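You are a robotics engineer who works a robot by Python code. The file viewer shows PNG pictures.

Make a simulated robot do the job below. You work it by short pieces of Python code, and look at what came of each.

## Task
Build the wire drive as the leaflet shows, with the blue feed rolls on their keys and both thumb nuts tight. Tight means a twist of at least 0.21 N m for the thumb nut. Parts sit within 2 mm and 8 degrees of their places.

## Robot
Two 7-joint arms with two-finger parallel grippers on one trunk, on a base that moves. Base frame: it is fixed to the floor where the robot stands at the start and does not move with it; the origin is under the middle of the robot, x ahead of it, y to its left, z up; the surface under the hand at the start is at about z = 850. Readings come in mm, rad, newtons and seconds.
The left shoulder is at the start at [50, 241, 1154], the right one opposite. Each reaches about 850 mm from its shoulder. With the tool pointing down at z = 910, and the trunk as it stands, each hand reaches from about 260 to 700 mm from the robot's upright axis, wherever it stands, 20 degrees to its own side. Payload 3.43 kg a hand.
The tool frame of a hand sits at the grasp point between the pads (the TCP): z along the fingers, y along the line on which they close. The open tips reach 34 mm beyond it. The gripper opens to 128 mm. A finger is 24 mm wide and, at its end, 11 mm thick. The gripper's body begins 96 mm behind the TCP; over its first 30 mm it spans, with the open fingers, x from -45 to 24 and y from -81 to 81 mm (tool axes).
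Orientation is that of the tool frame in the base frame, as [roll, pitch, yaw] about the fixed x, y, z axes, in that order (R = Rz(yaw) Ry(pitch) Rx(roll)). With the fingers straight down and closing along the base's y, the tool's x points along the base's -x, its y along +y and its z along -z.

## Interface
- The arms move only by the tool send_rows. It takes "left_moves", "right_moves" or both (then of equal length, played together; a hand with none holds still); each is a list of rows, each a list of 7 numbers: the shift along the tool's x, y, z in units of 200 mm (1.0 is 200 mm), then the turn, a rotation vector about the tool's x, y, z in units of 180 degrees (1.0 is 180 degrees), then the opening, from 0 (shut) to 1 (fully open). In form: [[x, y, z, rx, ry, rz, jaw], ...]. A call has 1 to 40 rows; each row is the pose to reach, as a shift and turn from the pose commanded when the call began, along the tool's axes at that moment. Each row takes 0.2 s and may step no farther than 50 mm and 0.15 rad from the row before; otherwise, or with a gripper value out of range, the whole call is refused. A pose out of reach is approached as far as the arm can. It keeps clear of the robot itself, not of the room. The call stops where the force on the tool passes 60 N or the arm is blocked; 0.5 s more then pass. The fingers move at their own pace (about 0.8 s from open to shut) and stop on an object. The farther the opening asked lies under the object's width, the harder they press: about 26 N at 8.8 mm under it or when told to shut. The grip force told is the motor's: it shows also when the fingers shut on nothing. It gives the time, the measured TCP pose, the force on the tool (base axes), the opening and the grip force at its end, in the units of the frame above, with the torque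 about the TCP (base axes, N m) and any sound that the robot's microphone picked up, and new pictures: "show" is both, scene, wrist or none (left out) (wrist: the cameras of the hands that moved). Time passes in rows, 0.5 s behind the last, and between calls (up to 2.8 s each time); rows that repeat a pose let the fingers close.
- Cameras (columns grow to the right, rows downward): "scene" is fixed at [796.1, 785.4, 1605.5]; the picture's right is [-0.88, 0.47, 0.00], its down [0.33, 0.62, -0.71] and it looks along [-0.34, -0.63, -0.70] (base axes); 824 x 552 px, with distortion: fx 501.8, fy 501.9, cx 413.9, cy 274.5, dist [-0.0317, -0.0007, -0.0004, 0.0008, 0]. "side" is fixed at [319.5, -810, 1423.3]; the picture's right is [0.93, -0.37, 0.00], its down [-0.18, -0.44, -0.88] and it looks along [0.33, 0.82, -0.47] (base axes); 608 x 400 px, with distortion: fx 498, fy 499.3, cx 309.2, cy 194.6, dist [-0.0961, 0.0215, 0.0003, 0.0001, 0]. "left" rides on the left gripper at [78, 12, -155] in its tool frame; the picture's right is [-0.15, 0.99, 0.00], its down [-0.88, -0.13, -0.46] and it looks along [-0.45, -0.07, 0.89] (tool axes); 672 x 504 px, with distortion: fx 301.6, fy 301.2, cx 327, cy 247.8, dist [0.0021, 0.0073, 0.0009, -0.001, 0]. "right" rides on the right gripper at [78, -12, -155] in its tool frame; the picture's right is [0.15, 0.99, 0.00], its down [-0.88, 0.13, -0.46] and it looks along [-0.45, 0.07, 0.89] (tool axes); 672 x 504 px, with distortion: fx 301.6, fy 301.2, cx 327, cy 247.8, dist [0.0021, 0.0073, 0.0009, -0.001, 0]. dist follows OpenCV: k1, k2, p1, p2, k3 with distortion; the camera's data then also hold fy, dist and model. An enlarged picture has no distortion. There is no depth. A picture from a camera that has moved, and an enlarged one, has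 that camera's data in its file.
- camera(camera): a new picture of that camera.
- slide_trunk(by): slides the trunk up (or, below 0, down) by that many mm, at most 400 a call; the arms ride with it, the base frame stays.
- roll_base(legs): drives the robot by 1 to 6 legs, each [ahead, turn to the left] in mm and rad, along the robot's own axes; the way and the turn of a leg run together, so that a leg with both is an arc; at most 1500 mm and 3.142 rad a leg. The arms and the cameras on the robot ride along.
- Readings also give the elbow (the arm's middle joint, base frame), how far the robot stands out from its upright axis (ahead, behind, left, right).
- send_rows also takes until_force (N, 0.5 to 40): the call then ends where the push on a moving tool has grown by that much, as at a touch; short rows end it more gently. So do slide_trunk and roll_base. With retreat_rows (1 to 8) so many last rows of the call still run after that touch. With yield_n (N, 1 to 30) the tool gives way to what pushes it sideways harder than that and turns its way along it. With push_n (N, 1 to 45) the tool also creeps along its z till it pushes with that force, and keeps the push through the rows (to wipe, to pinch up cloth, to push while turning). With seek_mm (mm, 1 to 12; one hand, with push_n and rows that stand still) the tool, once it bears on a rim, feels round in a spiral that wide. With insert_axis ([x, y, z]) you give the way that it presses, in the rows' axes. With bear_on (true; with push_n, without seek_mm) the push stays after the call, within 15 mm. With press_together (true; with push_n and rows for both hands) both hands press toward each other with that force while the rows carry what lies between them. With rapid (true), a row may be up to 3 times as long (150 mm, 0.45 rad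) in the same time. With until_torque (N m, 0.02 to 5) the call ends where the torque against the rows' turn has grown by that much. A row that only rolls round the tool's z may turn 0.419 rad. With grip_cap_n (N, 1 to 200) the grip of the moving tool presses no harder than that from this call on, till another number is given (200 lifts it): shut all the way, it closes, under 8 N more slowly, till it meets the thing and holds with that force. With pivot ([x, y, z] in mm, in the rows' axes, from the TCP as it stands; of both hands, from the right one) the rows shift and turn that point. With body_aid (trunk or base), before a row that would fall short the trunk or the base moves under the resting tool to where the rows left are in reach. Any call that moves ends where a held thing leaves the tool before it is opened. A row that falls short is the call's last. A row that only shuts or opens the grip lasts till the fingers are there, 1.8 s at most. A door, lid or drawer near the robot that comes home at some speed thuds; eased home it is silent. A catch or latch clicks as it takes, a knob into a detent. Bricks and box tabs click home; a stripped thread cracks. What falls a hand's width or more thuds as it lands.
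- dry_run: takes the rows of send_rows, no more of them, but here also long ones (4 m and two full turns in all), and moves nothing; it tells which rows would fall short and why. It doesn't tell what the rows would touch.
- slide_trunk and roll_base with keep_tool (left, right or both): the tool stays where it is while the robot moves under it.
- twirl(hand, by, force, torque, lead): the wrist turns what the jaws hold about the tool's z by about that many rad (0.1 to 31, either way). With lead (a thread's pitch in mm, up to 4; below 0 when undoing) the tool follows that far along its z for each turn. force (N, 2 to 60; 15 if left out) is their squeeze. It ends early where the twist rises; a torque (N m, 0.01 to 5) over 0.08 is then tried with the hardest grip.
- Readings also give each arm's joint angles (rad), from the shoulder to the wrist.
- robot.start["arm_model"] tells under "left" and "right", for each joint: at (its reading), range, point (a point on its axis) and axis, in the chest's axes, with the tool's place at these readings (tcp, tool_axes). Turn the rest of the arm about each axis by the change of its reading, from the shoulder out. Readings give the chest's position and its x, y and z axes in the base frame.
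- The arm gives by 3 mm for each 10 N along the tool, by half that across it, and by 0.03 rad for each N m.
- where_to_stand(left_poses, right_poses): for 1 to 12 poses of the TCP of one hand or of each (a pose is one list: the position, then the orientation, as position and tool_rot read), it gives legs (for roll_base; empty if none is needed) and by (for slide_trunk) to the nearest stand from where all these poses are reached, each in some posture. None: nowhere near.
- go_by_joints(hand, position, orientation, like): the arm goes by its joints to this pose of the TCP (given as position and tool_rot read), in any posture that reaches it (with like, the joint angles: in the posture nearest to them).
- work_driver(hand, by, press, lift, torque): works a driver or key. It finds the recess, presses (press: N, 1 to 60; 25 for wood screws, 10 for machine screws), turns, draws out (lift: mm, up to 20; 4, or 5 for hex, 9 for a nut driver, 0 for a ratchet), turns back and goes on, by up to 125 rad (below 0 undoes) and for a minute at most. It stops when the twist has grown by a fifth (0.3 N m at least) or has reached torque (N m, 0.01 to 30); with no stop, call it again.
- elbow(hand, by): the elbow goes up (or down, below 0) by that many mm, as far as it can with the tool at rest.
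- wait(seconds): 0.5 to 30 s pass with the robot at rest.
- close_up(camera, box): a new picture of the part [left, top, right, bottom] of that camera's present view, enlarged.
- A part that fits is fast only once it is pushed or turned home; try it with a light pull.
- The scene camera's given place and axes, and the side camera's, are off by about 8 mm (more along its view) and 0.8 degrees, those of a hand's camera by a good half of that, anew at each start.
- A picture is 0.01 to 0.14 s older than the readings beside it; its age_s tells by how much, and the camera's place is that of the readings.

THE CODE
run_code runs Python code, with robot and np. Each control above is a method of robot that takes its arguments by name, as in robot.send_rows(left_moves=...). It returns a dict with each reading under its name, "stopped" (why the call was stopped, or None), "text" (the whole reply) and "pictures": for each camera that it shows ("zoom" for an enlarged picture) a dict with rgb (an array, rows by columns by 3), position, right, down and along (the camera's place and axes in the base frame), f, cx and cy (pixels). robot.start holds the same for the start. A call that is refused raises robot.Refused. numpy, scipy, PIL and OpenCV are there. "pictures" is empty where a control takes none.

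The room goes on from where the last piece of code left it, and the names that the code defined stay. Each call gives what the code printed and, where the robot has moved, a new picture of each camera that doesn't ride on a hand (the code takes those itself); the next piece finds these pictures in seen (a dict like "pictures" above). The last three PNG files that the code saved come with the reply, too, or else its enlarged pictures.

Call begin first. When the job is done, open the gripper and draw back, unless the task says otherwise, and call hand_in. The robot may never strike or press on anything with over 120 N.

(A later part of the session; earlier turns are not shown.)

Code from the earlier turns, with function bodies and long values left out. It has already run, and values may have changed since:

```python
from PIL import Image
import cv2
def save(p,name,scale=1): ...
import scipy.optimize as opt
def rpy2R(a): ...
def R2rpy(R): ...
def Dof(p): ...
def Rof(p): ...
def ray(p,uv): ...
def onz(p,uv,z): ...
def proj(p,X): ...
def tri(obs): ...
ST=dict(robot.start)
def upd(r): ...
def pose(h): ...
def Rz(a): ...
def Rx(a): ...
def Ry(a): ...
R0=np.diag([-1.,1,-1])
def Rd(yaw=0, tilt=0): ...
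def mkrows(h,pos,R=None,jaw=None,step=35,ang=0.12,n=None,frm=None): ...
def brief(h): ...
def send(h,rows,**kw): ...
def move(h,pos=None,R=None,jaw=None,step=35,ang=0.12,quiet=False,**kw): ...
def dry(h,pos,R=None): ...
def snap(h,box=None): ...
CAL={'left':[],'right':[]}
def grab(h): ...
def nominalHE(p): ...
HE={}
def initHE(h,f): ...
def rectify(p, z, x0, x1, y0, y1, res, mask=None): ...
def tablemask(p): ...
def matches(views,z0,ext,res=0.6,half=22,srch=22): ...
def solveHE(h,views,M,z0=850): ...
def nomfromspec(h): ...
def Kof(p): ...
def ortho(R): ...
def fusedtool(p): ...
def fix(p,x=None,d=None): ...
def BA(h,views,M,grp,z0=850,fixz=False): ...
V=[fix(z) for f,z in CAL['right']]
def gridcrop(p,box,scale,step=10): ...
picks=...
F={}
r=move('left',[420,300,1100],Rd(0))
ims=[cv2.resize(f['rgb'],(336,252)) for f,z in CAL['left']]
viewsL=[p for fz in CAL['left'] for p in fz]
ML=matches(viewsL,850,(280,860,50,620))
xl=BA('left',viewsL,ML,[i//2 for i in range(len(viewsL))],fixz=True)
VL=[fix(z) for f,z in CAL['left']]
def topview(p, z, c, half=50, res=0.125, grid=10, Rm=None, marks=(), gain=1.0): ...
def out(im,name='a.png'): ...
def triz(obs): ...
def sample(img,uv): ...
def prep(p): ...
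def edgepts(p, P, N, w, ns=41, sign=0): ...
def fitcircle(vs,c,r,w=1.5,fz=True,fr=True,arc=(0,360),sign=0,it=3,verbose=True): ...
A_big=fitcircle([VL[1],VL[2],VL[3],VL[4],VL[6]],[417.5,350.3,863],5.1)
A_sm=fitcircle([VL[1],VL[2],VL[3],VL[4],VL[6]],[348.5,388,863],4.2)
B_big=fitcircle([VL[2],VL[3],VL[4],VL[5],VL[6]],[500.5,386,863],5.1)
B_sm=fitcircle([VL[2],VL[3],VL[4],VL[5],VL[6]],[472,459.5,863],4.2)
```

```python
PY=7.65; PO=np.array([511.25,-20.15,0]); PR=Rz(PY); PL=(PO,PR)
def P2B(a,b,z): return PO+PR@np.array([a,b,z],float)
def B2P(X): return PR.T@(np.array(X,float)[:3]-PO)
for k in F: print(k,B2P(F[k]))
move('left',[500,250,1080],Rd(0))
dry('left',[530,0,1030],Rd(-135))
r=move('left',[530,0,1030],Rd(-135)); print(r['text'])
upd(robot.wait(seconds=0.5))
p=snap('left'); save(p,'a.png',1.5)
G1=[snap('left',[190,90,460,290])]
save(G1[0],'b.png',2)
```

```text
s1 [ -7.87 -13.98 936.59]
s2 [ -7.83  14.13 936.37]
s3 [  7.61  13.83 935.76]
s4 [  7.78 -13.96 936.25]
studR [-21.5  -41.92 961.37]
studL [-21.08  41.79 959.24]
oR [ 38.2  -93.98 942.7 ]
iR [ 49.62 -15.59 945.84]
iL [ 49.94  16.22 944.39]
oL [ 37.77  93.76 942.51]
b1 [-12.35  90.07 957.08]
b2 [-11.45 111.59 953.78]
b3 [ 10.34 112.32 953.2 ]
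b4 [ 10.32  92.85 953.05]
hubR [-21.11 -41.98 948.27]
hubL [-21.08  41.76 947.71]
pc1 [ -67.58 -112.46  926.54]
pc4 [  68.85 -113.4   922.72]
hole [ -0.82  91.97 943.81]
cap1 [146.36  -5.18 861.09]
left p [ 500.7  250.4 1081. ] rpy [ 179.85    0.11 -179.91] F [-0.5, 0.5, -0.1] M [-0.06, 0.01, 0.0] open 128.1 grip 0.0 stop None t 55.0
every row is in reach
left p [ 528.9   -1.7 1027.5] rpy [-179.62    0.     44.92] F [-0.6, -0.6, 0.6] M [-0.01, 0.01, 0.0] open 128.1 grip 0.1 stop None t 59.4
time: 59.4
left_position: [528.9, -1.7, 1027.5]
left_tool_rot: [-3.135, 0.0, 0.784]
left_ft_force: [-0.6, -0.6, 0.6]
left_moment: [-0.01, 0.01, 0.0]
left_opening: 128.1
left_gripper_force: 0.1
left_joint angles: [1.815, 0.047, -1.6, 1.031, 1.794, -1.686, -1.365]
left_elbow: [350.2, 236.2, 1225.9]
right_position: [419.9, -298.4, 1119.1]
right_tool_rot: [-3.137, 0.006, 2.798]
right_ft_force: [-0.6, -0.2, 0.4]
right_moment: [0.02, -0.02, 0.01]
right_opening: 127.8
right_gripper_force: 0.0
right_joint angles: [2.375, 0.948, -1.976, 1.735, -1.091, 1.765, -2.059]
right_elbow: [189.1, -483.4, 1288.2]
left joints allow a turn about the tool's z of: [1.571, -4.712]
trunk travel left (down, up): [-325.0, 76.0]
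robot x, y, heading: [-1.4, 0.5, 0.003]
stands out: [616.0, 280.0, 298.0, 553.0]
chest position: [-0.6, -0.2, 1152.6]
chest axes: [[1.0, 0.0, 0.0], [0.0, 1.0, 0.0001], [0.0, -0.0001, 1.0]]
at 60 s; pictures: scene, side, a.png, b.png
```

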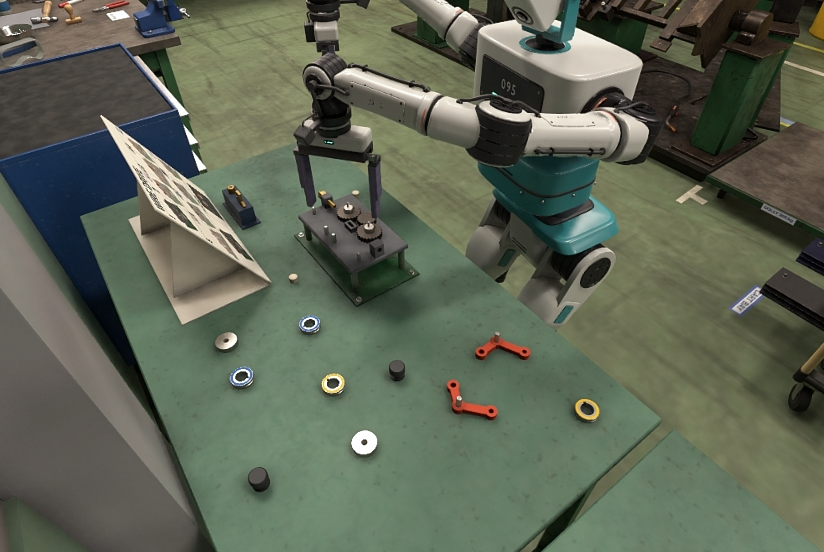

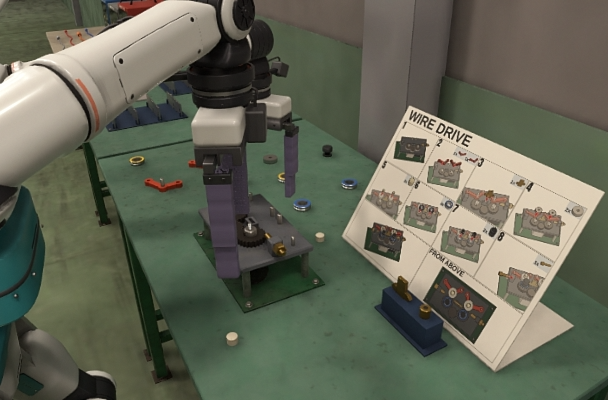

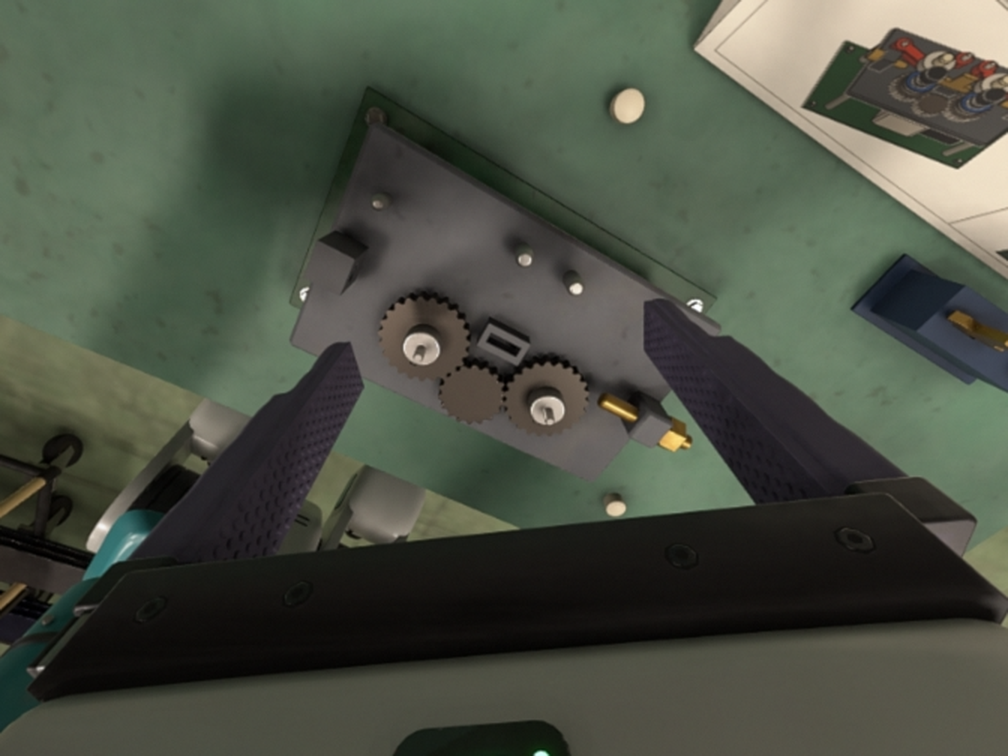

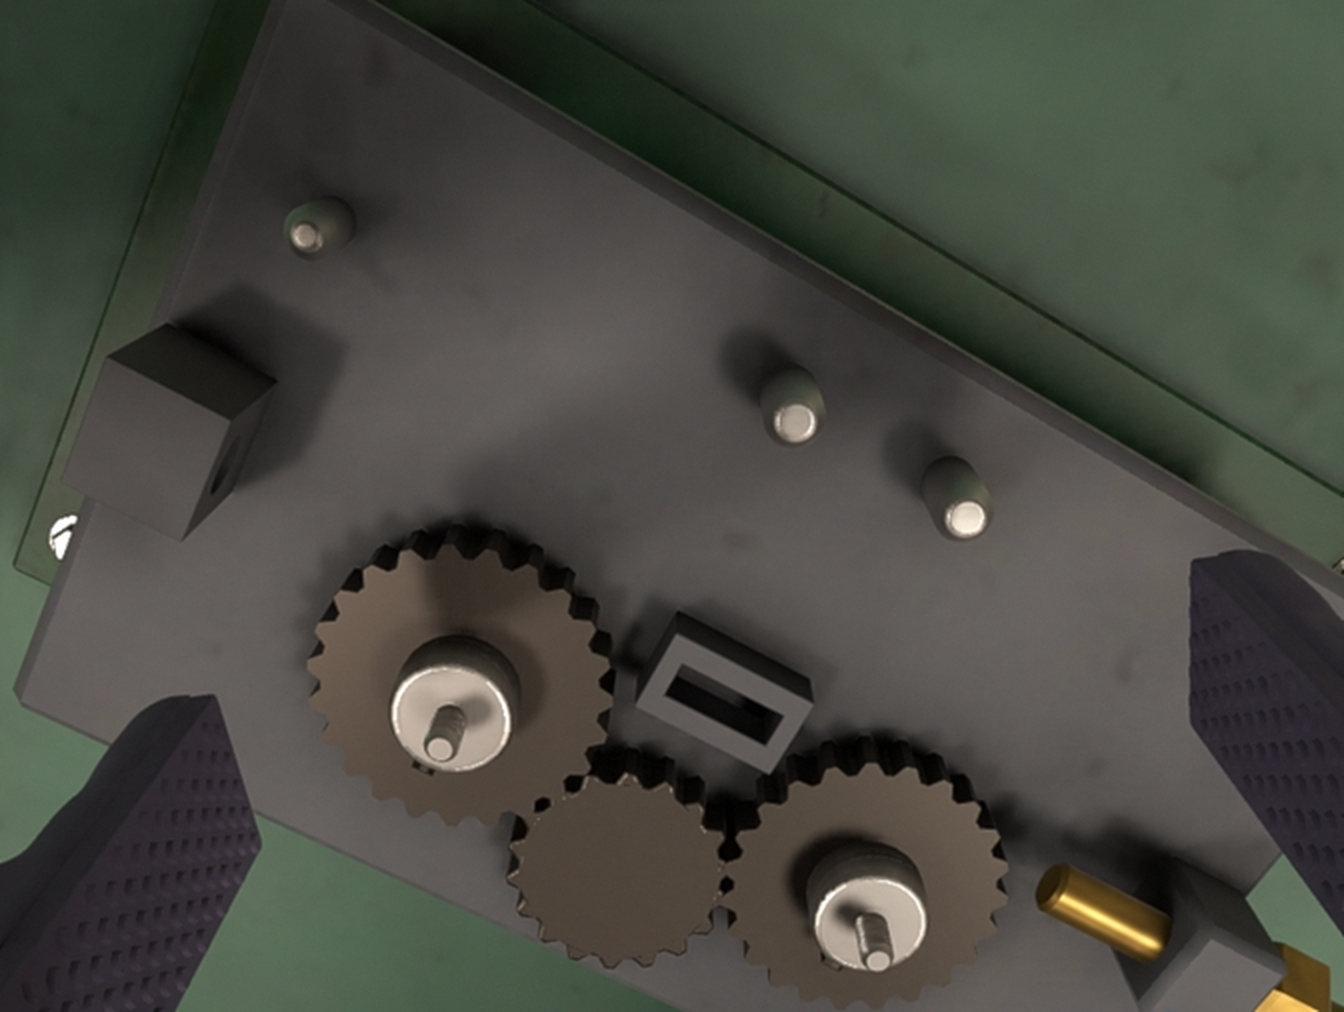

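```python
new={'s1':(769,773),'s2':(636,706),'s3':(679,634),'s4':(812,700),'studL':(438,747),'studR':(877,960),'oL':(303,236),'iL':(795,423),'iR':(965,517),'b1':(181,541),'b2':(62,482),'b3':(107,358),'b4':(229,418),'hubL':(451,718),'hubR':(868,922)}
def rs(d,show=False):
    q=fix(G1[0],d=d); e=[]
    for k,uv in new.items():
        X,ee=tri([(V[i],np.array(u)/2-0.25) for i,u in picks[k].items()]+[(q,np.array(uv)/2-0.25)]); e+=ee
        if show: F[k]=X; print(k,B2P(X),np.round(ee,2))
    return np.r_[np.array(e)/0.2,d/np.array([.6,.6,.6,.1,.1,.1])]
s=opt.least_squares(rs,np.zeros(6)+0.01,loss='soft_l1'); print(s.x); rs(s.x,True); G1[0]['delta']=s.x
q=fix(G1[0])
for nm,uv,ab in [('blockbot',(277,381),None),('sockbot',(678,613),None)]:
    for z in (923,924,925,926): print(nm,z,B2P(onz(q,np.array(uv)/2-.25,z)))
for uv in [(665,693),(683,662),(783,714),(766,744)]: print(B2P(onz(q,np.array(uv)/2-.25,936)))
```

```text
[-1.15 -0.25  0.65 -0.03  0.03 -0.02]
s1 [ -7.91 -13.95 936.72] [0.4  0.32 0.13 0.05]
s2 [ -7.97  13.97 936.91] [0.33 0.33 0.1  0.54]
s3 [  7.44  13.7  936.29] [0.19 0.37 0.17 0.44]
s4 [  7.87 -13.87 935.93] [0.35 0.12 0.26 0.4 ]
studL [-21.14  41.88 959.37] [0.31 0.16 0.16 0.29]
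studR [-20.91 -42.25 959.94] [0.37 0.29 0.14]
oL [ 37.7   94.02 942.57] [0.11 0.45 0.55]
iL [ 49.89  16.15 944.51] [0.16 0.22 0.09 0.21]
iR [ 50.13 -15.72 944.93] [0.46 0.67 0.03 0.24]
b1 [-11.16  91.36 954.31] [0.78 1.28 0.66]
b2 [-11.43 111.57 953.75] [0.24 0.18 0.06]
b3 [  9.97 111.88 953.91] [0.17 0.2  0.24]
b4 [ 10.23  92.74 953.21] [0.07 0.17 0.1 ]
hubL [-21.07  41.76 947.69] [0.55 0.3  0.28 0.01]
hubR [-20.94 -42.08 947.64] [0.41 0.17 0.32 0.22]
blockbot 923 [  9.48  92.59 923.  ]
blockbot 924 [  9.8   92.45 924.  ]
blockbot 925 [ 10.11  92.31 925.  ]
blockbot 926 [ 10.42  92.17 926.  ]
sockbot 923 [  6.33  13.04 923.  ]
sockbot 924 [  6.66  13.21 924.  ]
sockbot 925 [  6.98  13.38 925.  ]
sockbot 926 [  7.31  13.55 926.  ]
[ -3.66   9.97 936.  ]
[  3.05  10.06 936.  ]
[  3.07 -10.33 936.  ]
[ -3.5  -10.69 936.  ]
at 60 s; pictures: none, as the robot has not moved
```

```python
def circ(c,r,n=40,arc=(0,360)):
    th=np.radians(np.linspace(arc[0],arc[1],n,endpoint=False)); N=np.c_[np.cos(th),np.sin(th),0*th]
    return np.array(c,float)+r*N,N
def rect(a0,a1,b0,b1,z,sp=1.0,m=0.8):
    P=[];N=[]
    for a,s in((a0,-1),(a1,1)):
        for b in np.arange(b0+m,b1-m,sp): P.append((a,b,z));N.append((s,0,0))
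    for b,s in((b0,-1),(b1,1)):
        for a in np.arange(a0+m,a1-m,sp): P.append((a,b,z));N.append((0,s,0))
    return np.array(P,float),np.array(N,float)
MODEL={'sock':rect(-7.7,7.7,-13.9,13.9,936.3),'slot':rect(-3.3,3.3,-10.3,10.3,936.3),'hubL':circ((-21,42,947.7),10.35,60),'hubR':circ((-21,-42,947.7),10.35,60),
 'iL':circ((50,16,944.7),2.7,20),'iR':circ((50,-16,944.7),2.7,20),'oL':circ((38,94,942.6),2.0,16),'oR':circ((38,-94,942.6),2.0,16),'block':rect(-10.7,10.7,92,112,954),
 'studL':circ((-21,42,959.7),2.1,16),'studR':circ((-21,-42,959.7),2.1,16)}
def fingermask(p,X,op):
    # True where the sight line to X passes the fingers or the gripper body
    t,R=p['ft'],p['fR']; c=R.T@(np.array(p['position'])-t); Y=(X-t)@R
    s=np.linspace(0,1,120)[None,:,None]; Q=c+(Y[:,None,:]-c)*s
    th=np.interp(Q[...,2],[-96,-10,5,34],[24,20,15,11])
    return ((np.abs(Q[...,0])<13.5)&(Q[...,2]<35)&(np.abs(Q[...,1])>op/2-1.5)&(np.abs(Q[...,1])<op/2+th+1.5)).any(1)|((Q[...,2]<-95)&(Q[...,0]<26)).any(1)
def shifted(q,d):
    q=dict(q); q['position']=np.array(q['position'])+d; q['ft']=q['ft']+d; return q
def locplate(p,keys,w=2.0,op=None,d0=None,sz=0.6,verbose=True,M=None):
    M=MODEL if M is None else M
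    q0=fix(p); prep(q0); op=ST[p['hand']+'_opening'] if op is None else op
    P=np.vstack([M[k][0] for k in keys])@PR.T+PO; N=np.vstack([M[k][1] for k in keys])@PR.T
    lab=np.concatenate([[i]*len(M[k][0]) for i,k in enumerate(keys)])
    m=~fingermask(q0,P,op); P,N,lab=P[m],N[m],lab[m]
    d=np.zeros(3) if d0 is None else np.array(d0,float)
    for ww in (w,w/2,0.7,0.5):
        q=shifted(q0,d); U,g,ok=edgepts(q,P,N,ww); Pk,Nk=P[ok],N[ok]; D=ray(q,U); wt=np.sqrt(np.minimum(g/np.median(g),1))
        # distance of model point from the plane through the sight line and the edge tangent
        T=TANG(Pk,Nk); nn=np.cross(D,T); nn/=np.linalg.norm(nn,axis=1,keepdims=True)
        def res(y):
            e=wt*np.einsum('ij,ij->i',nn,Pk-(np.array(q0['position'])+y))/(0.15*max(1,ww))
            return np.r_[np.sign(e)*np.sqrt(np.log1p(e*e))*0.5,y/np.array([1.5,1.5,sz])]
        s=opt.least_squares(res,d); d=s.x
    e=np.einsum('ij,ij->i',nn,Pk-(np.array(q0['position'])+d))
    if verbose: print('loc d',d,'med %.2f'%np.median(np.abs(e)),{keys[i]:(int((lab[ok]==i).sum()),round(float(np.median(np.abs(e[lab[ok]==i]))),2)) for i in set(lab[ok])})
    q=shifted(q0,d); q['d']=d; return q
def TANG(P,N): return np.cross([0,0,1.],N)
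def overlay(q,sets,scale=2,gain=1.0,name='a.png',crop=None):
    im=cv2.resize(q['rgb'],None,fx=scale,fy=scale,interpolation=cv2.INTER_CUBIC); im=np.ascontiguousarray((255*(im/255.)**(1/gain)).astype(np.uint8))
    for X,col in sets:
        for u in proj(q,X).reshape(-1,2):
            u=(u+0.5)*scale-0.5
            if abs(u).max()<5000: cv2.circle(im,(int(u[0]*16),int(u[1]*16)),16,col,-1,cv2.LINE_AA,4)
    if name: out(im,name)
    return im
def mpts(keys,M=None): return np.vstack([(MODEL if M is None else M)[k][0] for k in keys])@PR.T+PO
g=dict(G1[0]); g.pop('delta')
q=locplate(g,list(MODEL)); overlay(q,[(mpts(MODEL),(0,255,255))],gain=1.3)
def rel(h,d=(0,0,0),dyaw=0,jaw=None,step=20,R=None,about=None,quiet=False,**kw):
    p,R_=pose(h); Rr=Rz(dyaw) if R is None else R
    tgt=p+np.array(d,float)
    if about is not None: tgt=tgt+(Rr-np.eye(3))@(p-np.array(about,float))
    return move(h,tgt,Rr@R_,jaw=jaw,step=step,quiet=quiet,**kw)
def setjaw(h,j,n=1,**kw):
    r=send(h,[[0,0,0,0,0,0,j]]*n,**kw); brief(h); return r
move('left',[520,60,1060],Rd(-120),quiet=True)
move('left',[450,270,1000],Rd(-90),jaw=0.1,quiet=True)
move('left',[450,270,895],Rd(-90))
r=rel('left',[0,0,-16],step=1.0,until_force=2.0); print(r['text'][:200])
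rel('left',[0,0,30])
```

```text
loc d [-1.1  -0.2   0.05] med 0.09 {'sock': (82, 0.07), 'slot': (48, 0.05), 'hubL': (59, 0.18), 'hubR': (59, 0.09), 'iL': (19, 0.16), 'iR': (20, 0.15), 'oL': (15, 0.15), 'block': (78, 0.08), 'studL': (16, 0.12), 'studR': (16, 0.1)}
left p [449.2 270.6 894.6] rpy [-179.56   -0.29   90.07] F [0.7, -0.9, 1.1] M [0.03, 0.01, 0.03] open 13.0 grip 0.1 stop None t 64.0
TEXT: time: 67.1 | stopped: stopped in row 13 (left hand): the force on the tool changed by as much as was asked; the commanded pose now lies on the row's line, as far along as the tool got
left p [452.  269.4 884.5] rpy [-179.79   -0.23   90.18] F [0.0, -0.1, 0.2] M [-0.02, -0.01, 0.02] open 12.9 grip 0.2 stop stopped in row 13 (left hand): the force on the tool changed by as much as was asked; the commanded pose now lies on the row's line, as far along as the tool got t 67.1
time: 67.1
left_position: [452.0, 269.4, 884.5]
left_tool_rot: [-3.138, -0.004, 1.574]
left_ft_force: [0.0, -0.1, 0.2]
left_moment: [-0.02, -0.01, 0.02]
left_opening: 12.9
left_gripper_force: 0.2
left
left p [449.6 269.3 913.9] rpy [-179.79   -0.23   90.18] F [0.1, -0.3, -0.3] M [0.0, 0.01, 0.02] open 13.0 grip 0.1 stop None t 67.9
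at 68 s; pictures: scene, side, a.png
```

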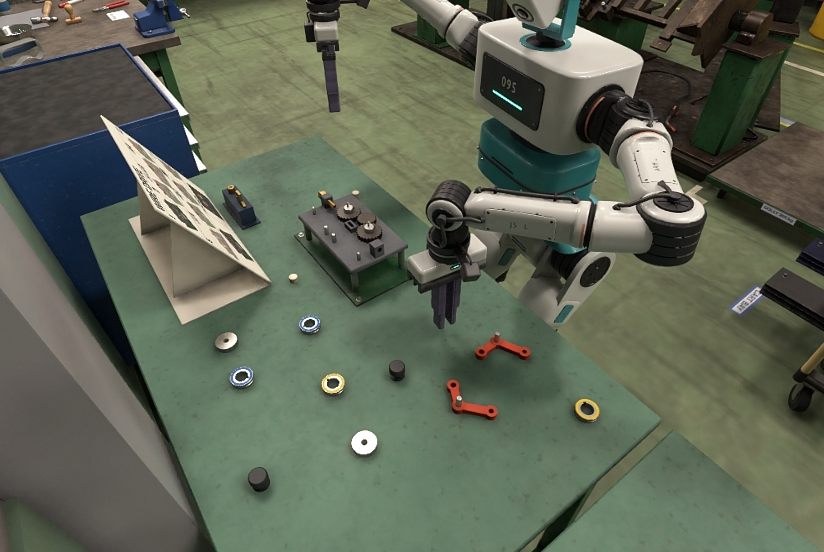

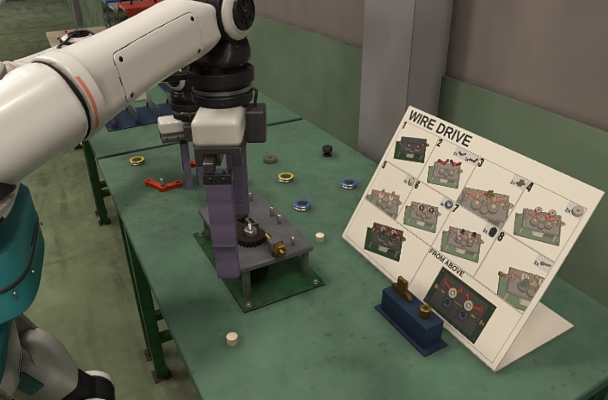

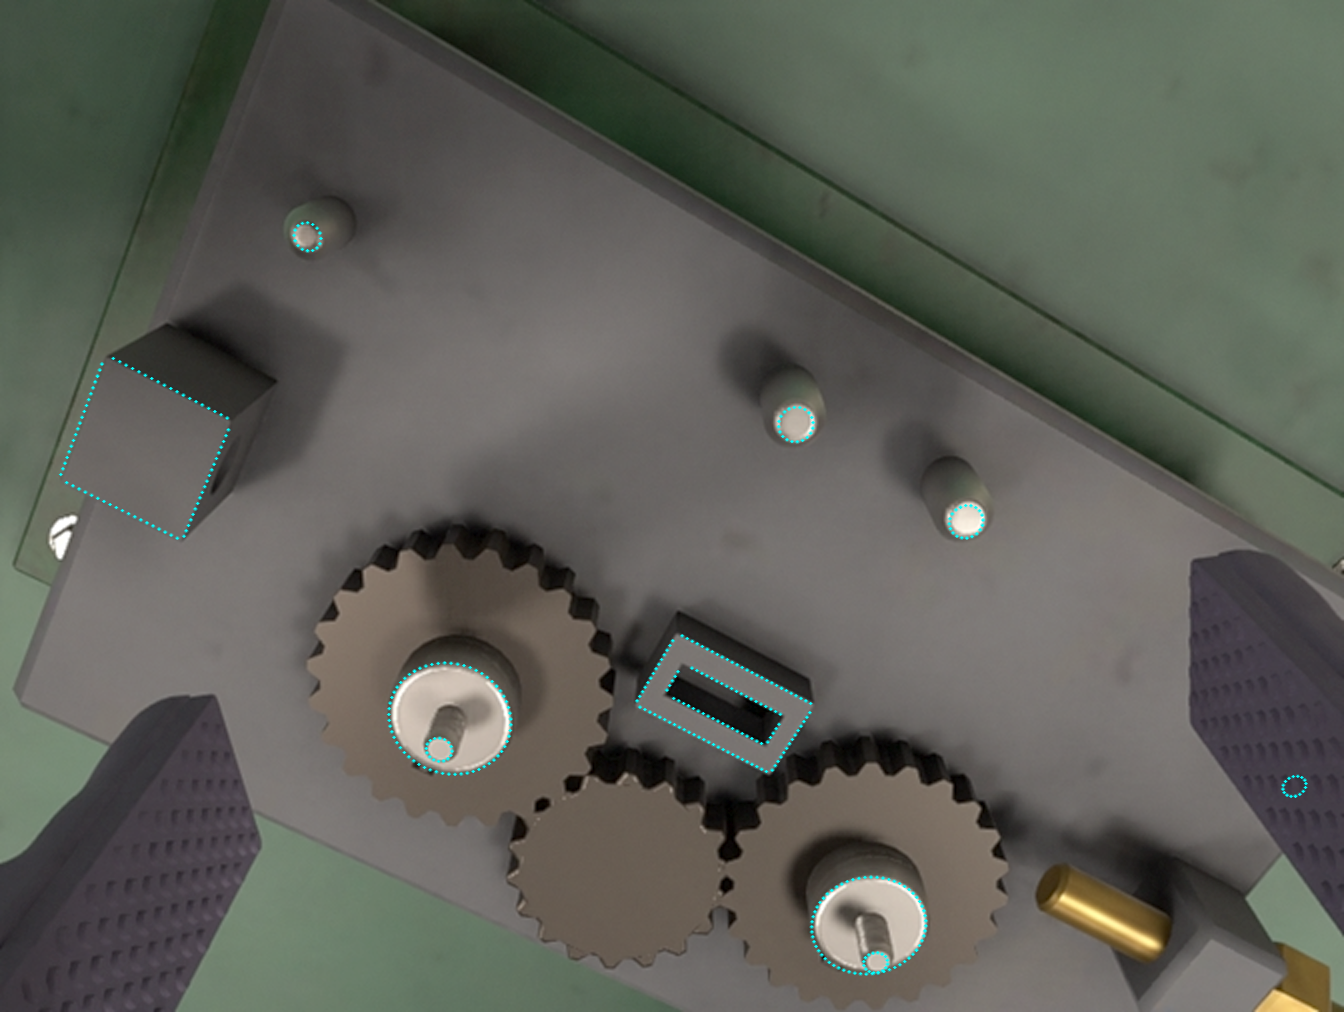

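```python
def settle(): upd(robot.wait(seconds=0.5))
def look(h,box=(190,90,460,290)):
    return snap(h,box)
def zoomat(h,X,half=56):
    f=fix(snap(h)); u=proj(f,X)+0.5
    l=int(np.clip(u[0]-half,0,672-2*half)); t=int(np.clip(u[1]-half*0.75,0,504-1.5*half))
    return snap(h,[l,t,l+2*half,t+int(1.5*half)])
move('left',[400,320,950],Rd(-90),jaw=0.28,quiet=True)
move('left',[378.75,341.9,925],Rd(-90)); settle()
p=fix(look('left',(200,90,460,285)))
b=fitcircle([p],A_big[:3],5.03,fz=False,fr=False); s_=fitcircle([p],A_sm[:3],4.14,fz=False,fr=False)
print(p['ft'])
overlay(p,[(circ(b[:3],5.03)[0],(0,255,255)),(circ(s_[:3],4.14)[0],(0,255,255)),(circ((378.75,341.9,882.7),3.7)[0],(0,255,255))],gain=1.3)
```

```text
left p [377.2 341.1 924.9] rpy [179.85   0.11  89.78] F [0.5, 0.0, -0.3] M [0.02, 0.01, 0.01] open 36.2 grip 0.0 stop None t 69.7
circle [417.94 350.25 861.93   5.03] medres 0.06 72
circle [348.85 387.99 862.     4.14] medres 0.07 72
[377.2  340.84 924.88]
at 70 s; pictures: scene, side, a.png
```

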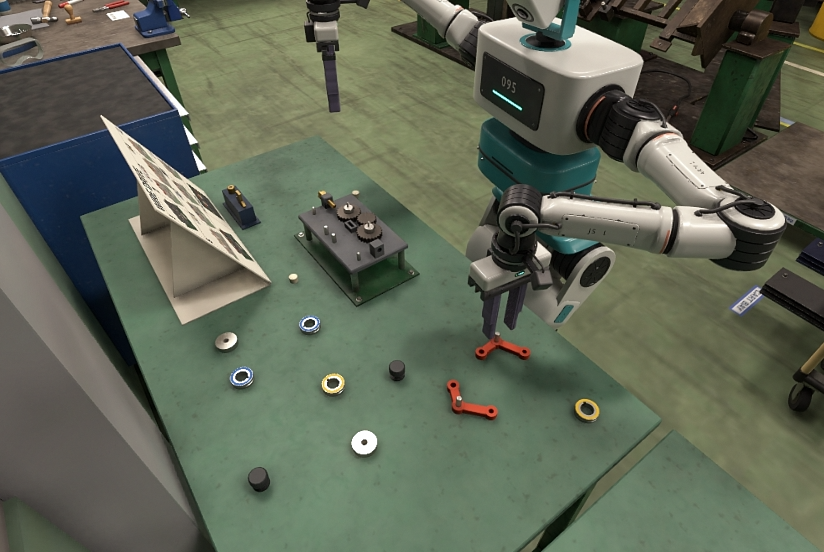

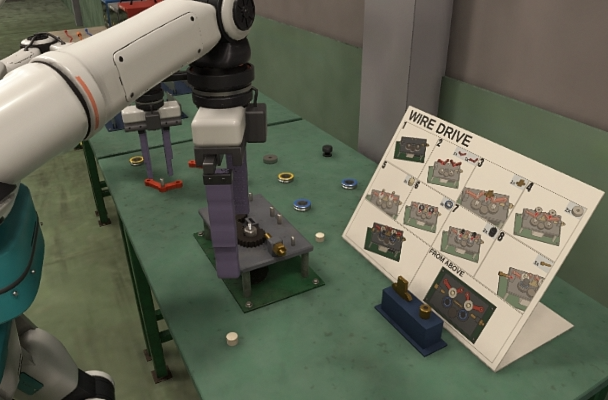

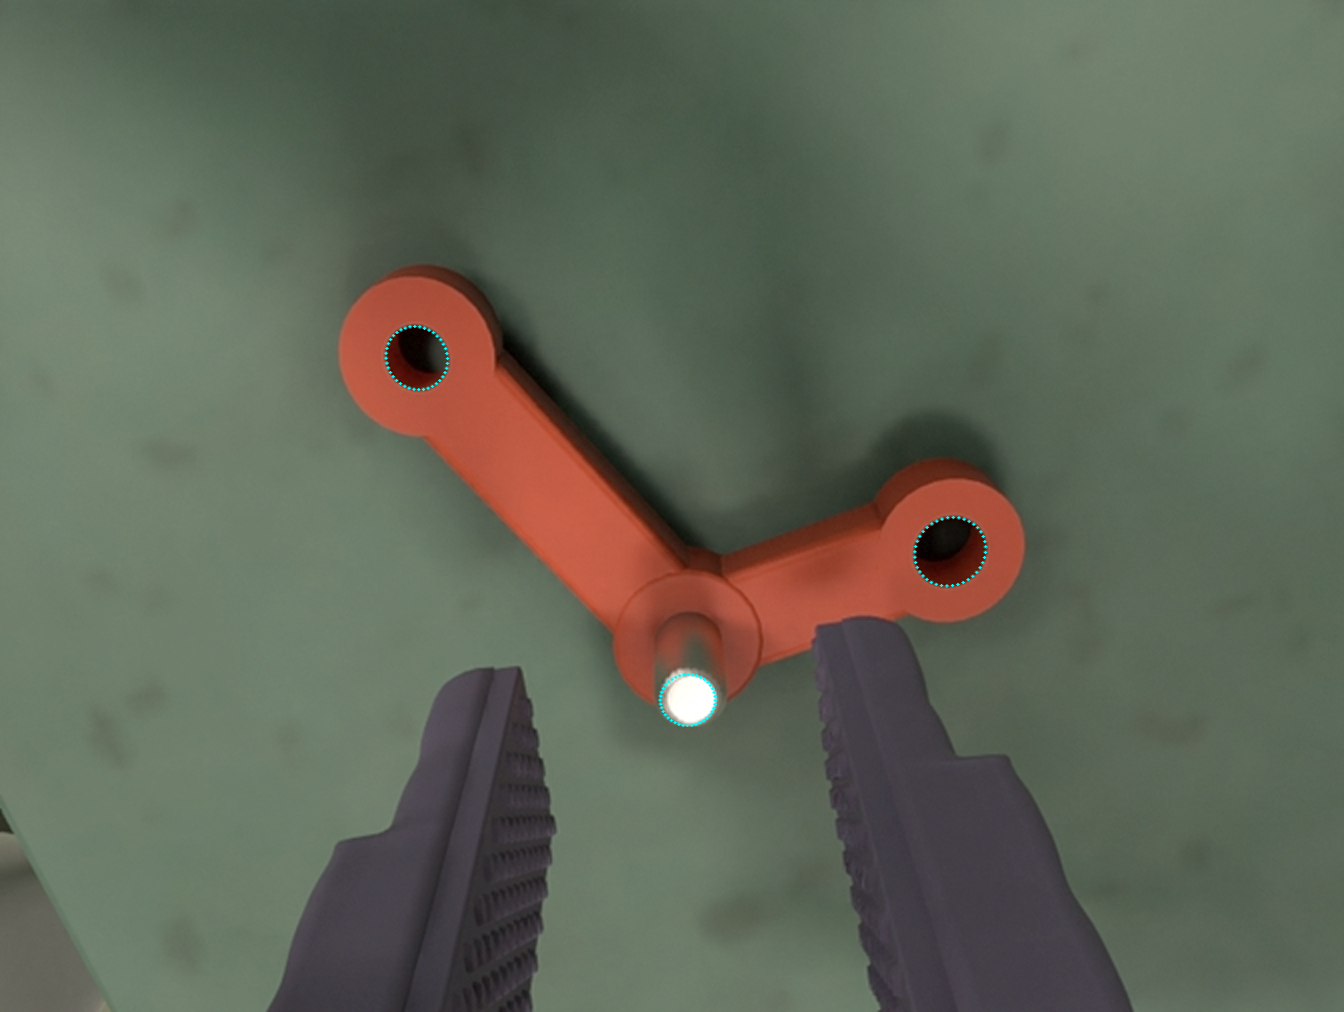

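```python
def intool(q,uv,axis,val,scale=2):
    d=ray(q,(np.array(uv,float)+0.5)/scale-0.5)@q['fR']; c=q['fR'].T@(np.array(q['position'])-q['ft'])
    return np.squeeze(c+d*((val-c[axis])/d[:,axis])[:,None])
print(intool(p,[(521,667),(815,626),(460,675),(897,622)],2,34))
print(intool(p,[(521,667),(815,626),(388,830),(955,755),(335,843),(1006,757),(270,1005),(1132,1005)],0,12))
d=np.array([378.95,342.1,898.5])-p['ft']
rel('left',d,step=8)
setjaw('left',0.0,n=2)
settle()
p=fix(look('left',(200,90,460,285)))
b=fitcircle([p],A_big[:3],5.03,fz=False,fr=False); s_=fitcircle([p],A_sm[:3],4.14,fz=False,fr=False)
print(p['ft'],p['fR'].T@(b[:3]-p['ft']),p['fR'].T@(s_[:3]-p['ft']))
overlay(p,[(circ(b[:3],5.03)[0],(0,255,255)),(circ(s_[:3],4.14)[0],(0,255,255))],gain=1.3)
```

```text
[[ 11.95 -18.57  34.  ]
 [ 12.04  19.08  34.  ]
 [ 12.   -26.5   34.  ]
 [ 11.08  29.33  34.  ]]
[[ 12.   -18.55  33.85]
 [ 12.    19.09  34.1 ]
 [ 12.   -29.03  -8.56]
 [ 12.    29.65  -8.32]
 [ 12.   -34.39 -10.  ]
 [ 12.    34.4  -10.29]
 [ 12.   -34.33 -39.92]
 [ 12.    35.09 -54.76]]
left p [379.8 344.7 898.6] rpy [179.91   0.    89.67] F [-0.2, 0.4, 0.2] M [-0.03, 0.0, -0.03] open 36.2 grip 0.1 stop None t 71.4
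left p [379.7 344.9 898.6] rpy [179.91   0.    89.67] F [0.5, 0.1, 0.0] M [0.01, 0.05, 0.0] open 8.7 grip 26.0 stop None t 72.6
circle [418.07 351.11 861.93   5.03] medres 0.07 72
circle [349.01 389.15 862.     4.14] medres 0.09 72
[379.   344.99 898.62] [ 6.34 39.01 36.71] [ 43.95 -30.29  36.64]
at 73 s; pictures: scene, side, a.png
```

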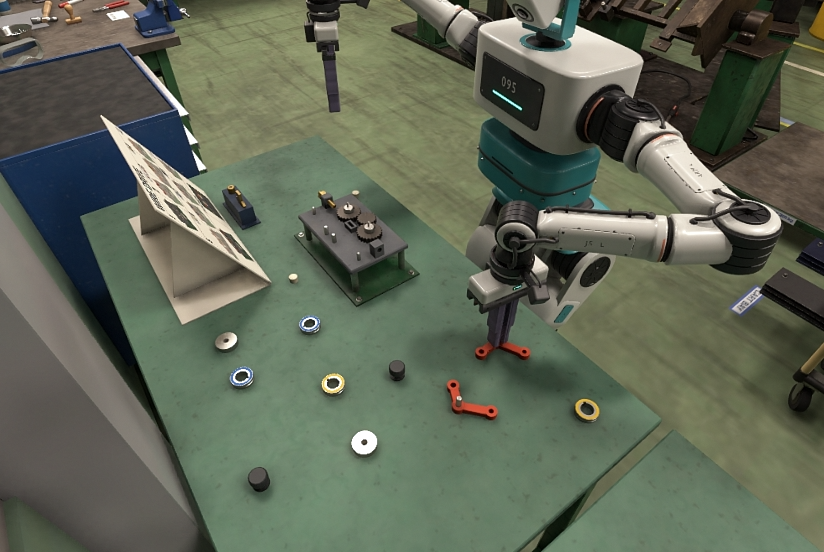

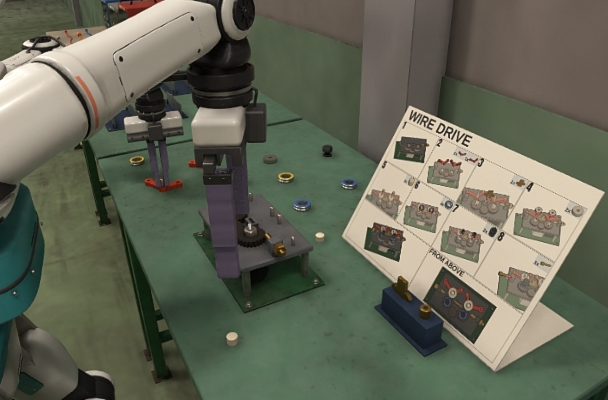

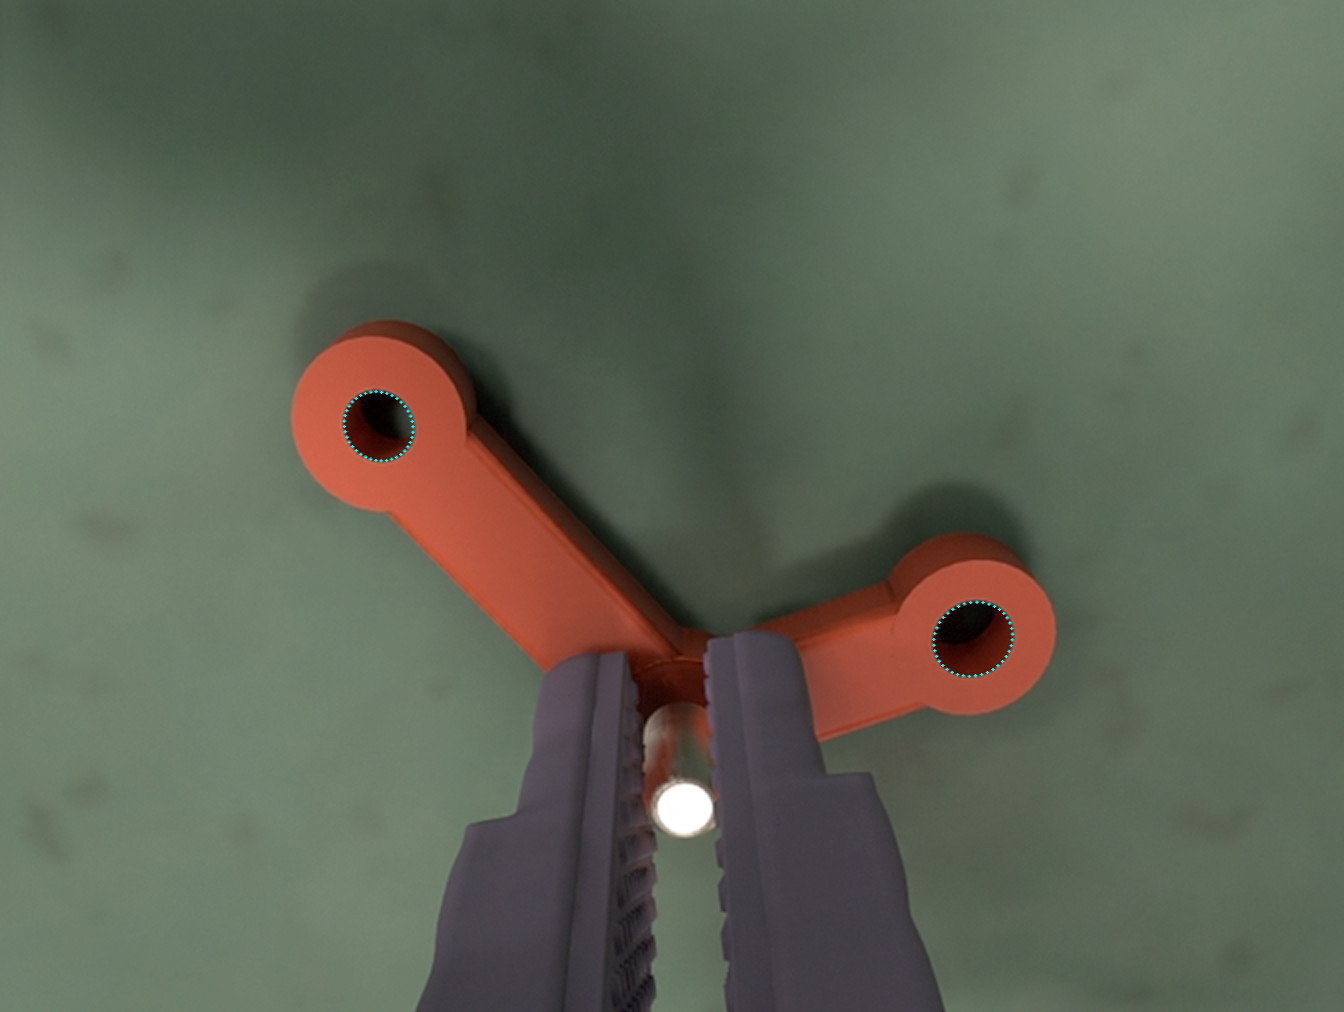

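```python
INH={'big':np.array([6.34,39.01,36.7]),'sm':np.array([43.95,-30.29,36.64])}
def armplan(side,ztop):
    s=1 if side=='L' else -1
    tb,ts=P2B(50,16*s,ztop),P2B(38,94*s,ztop)
    v=R0@(INH['sm']-INH['big']); yaw=np.degrees(np.arctan2(*(ts-tb)[1::-1])-np.arctan2(v[1],v[0])); yaw=(yaw+180)%360-180
    R=Rd(yaw); return (tb+ts)/2-R@(INH['sm']+INH['big'])/2,R,yaw
rel('left',[0,0,20],step=5,quiet=True)
move('left',[400,300,1040],step=25,quiet=True)
pos,R,yaw=armplan('L',945+12+15); print(pos,yaw)
move('left',pos+[0,0,30],R,step=25,quiet=True)
move('left',pos,R,step=8); settle()
def armcheck(side,keys,box=(170,70,490,310)):
    s=1 if side=='L' else -1
    q=locplate(look('left',box),keys)
    c={}
    for k,r_ in(('big',5.03),('sm',4.14)):
        c[k]=fitcircle([q],q['ft']+q['fR']@INH[k],r_,fz=False,fr=False,w=2.0,verbose=False)[:3]
        INH[k]=q['fR'].T@(c[k]-q['ft'])
    tb,ts=P2B(50,16*s,0),P2B(38,94*s,0)
    eb,es=(tb-c['big'])[:2],(ts-c['sm'])[:2]
    v=c['sm']-c['big']; dy=np.degrees(np.arctan2(*(ts-tb)[1::-1])-np.arctan2(v[1],v[0])); dy=(dy+180)%360-180
    print('inhand',INH,'dist',np.linalg.norm(v)); print('err big',eb,'small',es,'dyaw %.2f'%dy,'z top',c['big'][2],c['sm'][2])
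    overlay(q,[(mpts(keys),(0,255,255)),(circ(c['big'],5.03)[0],(0,255,0)),(circ(c['sm'],4.14)[0],(0,255,0))],gain=1.3)
    return (eb+es)/2,dy,(c['big']+c['sm'])/2
e,dy,mid=armcheck('L',['sock','slot','hubR','iR','block','iL','oL'])
```

```text
[ 526.64   25.56 1008.67] -135.11458540836554
left p [ 526.1   26.6 1008.5] rpy [179.91  -0.17  44.98] F [-0.1, 0.5, -0.5] M [0.0, -0.01, -0.01] open 8.7 grip 26.4 stop None t 79.9
loc d [ 0.48 -0.22  0.53] med 0.12 {'hubR': (1, 0.01), 'iR': (19, 0.09), 'block': (77, 0.1), 'iL': (18, 0.27), 'oL': (14, 0.22)}
inhand {'big': array([ 6.37, 39.02, 36.7 ]), 'sm': array([ 43.94, -30.28,  36.64])} dist 78.83119136871268
err big [ 0.32 -1.24] small [ 0.42 -1.12] dyaw -0.10 z top 972.6345156698793 972.6897427955546
at 80 s; pictures: scene, side, a.png
```

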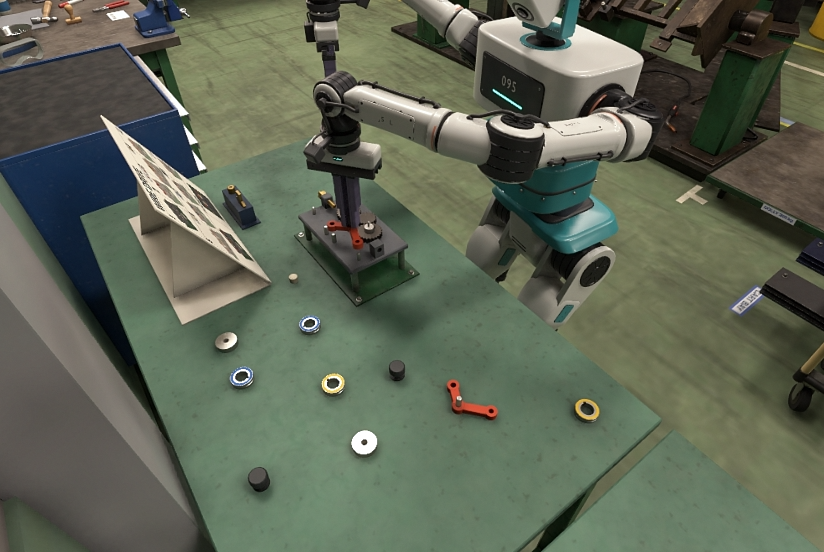

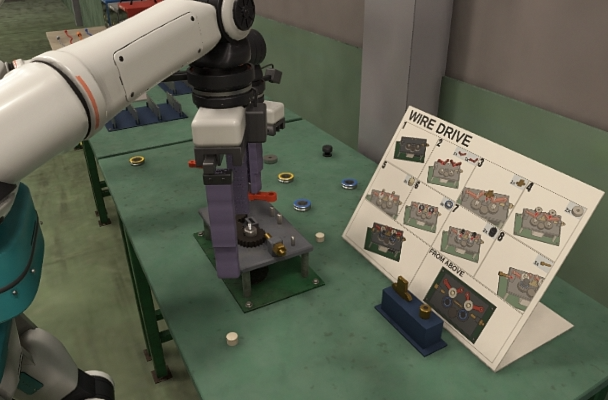

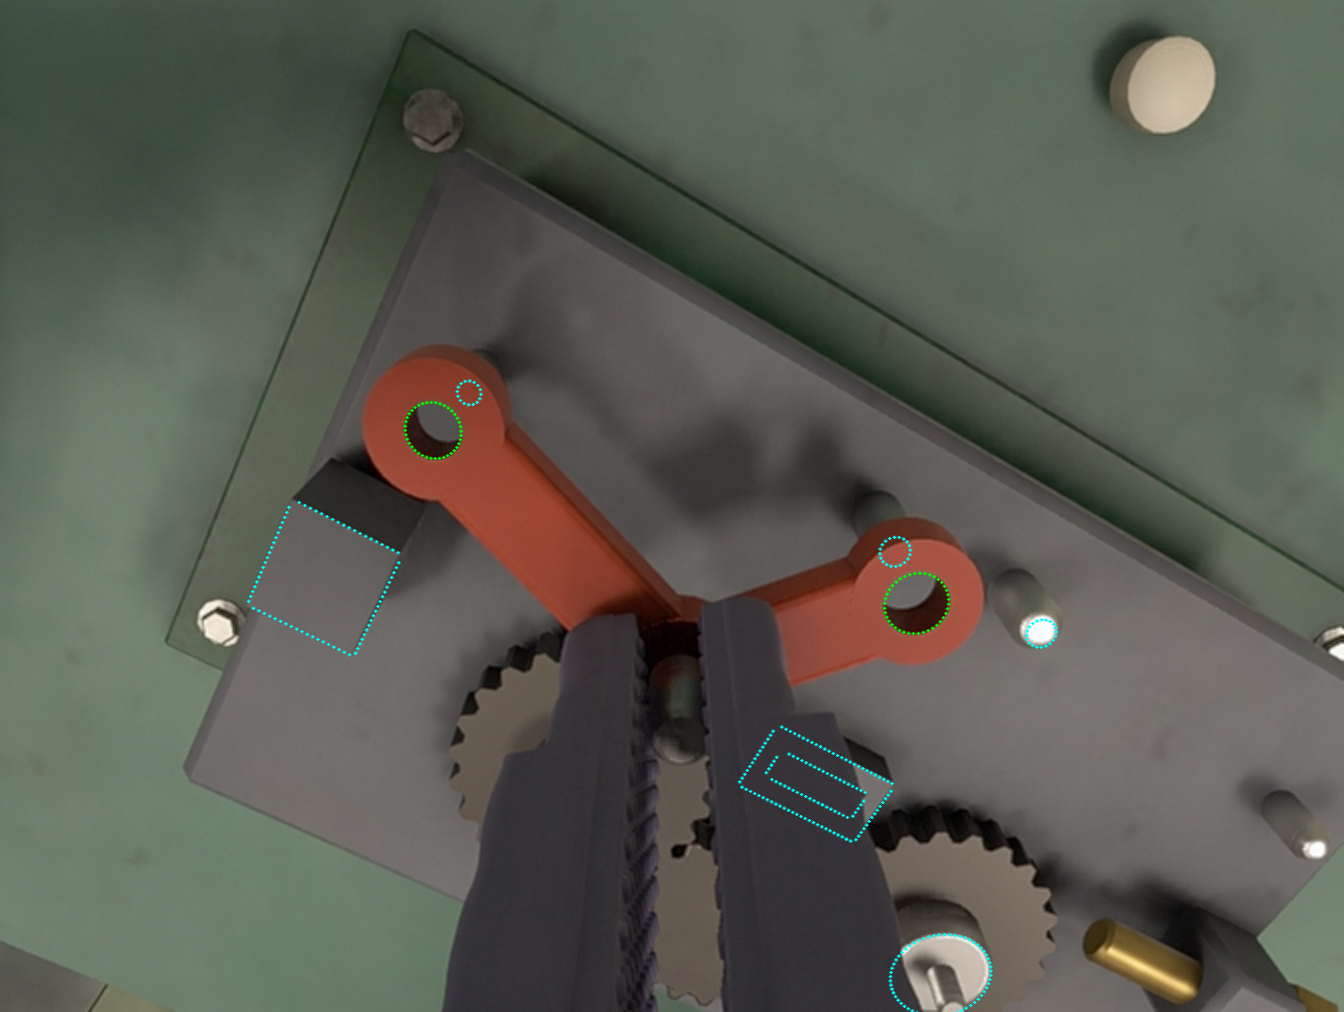

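```python
def fingermask(p,X,op):
    t,R=p['ft'],p['fR']; c=R.T@(np.array(p['position'])-t); Y=(X-t)@R
    s=np.linspace(0,1,160)[None,:,None]; Q=c+(Y[:,None,:]-c)*s
    th=np.interp(Q[...,2],[-96,-11,-8,34],[17,16.5,11.5,11])
    return ((np.abs(Q[...,0])<13)&(Q[...,2]<35)&(np.abs(Q[...,1])>op/2-1.5)&(np.abs(Q[...,1])<op/2+th+1.0)).any(1)|((Q[...,2]<-95)&(Q[...,0]<26)).any(1)
rel('left',[e[0],e[1],-13],dyaw=dy,about=mid,step=4); settle()
e,dy,mid=armcheck('L',['sock','hubR','iR','block','oR'],box=(170,70,530,340))
```

```text
left p [526.5  25.1 995.2] rpy [179.85  -0.17  44.98] F [0.3, 0.4, -0.9] M [0.04, -0.02, 0.0] open 8.7 grip 25.6 stop None t 81.8
loc d [-0.24 -0.63  0.55] med 0.10 {'sock': (13, 0.06), 'hubR': (35, 0.05), 'iR': (20, 0.1), 'block': (78, 0.18), 'oR': (15, 0.06)}
inhand {'big': array([ 6.33, 39.03, 36.7 ]), 'sm': array([ 43.92, -30.29,  36.64])} dist 78.84970522016822
err big [0.18 0.48] small [0.28 0.58] dyaw -0.09 z top 959.225345448208 959.2380645013591
at 82 s; pictures: scene, side, a.png
```

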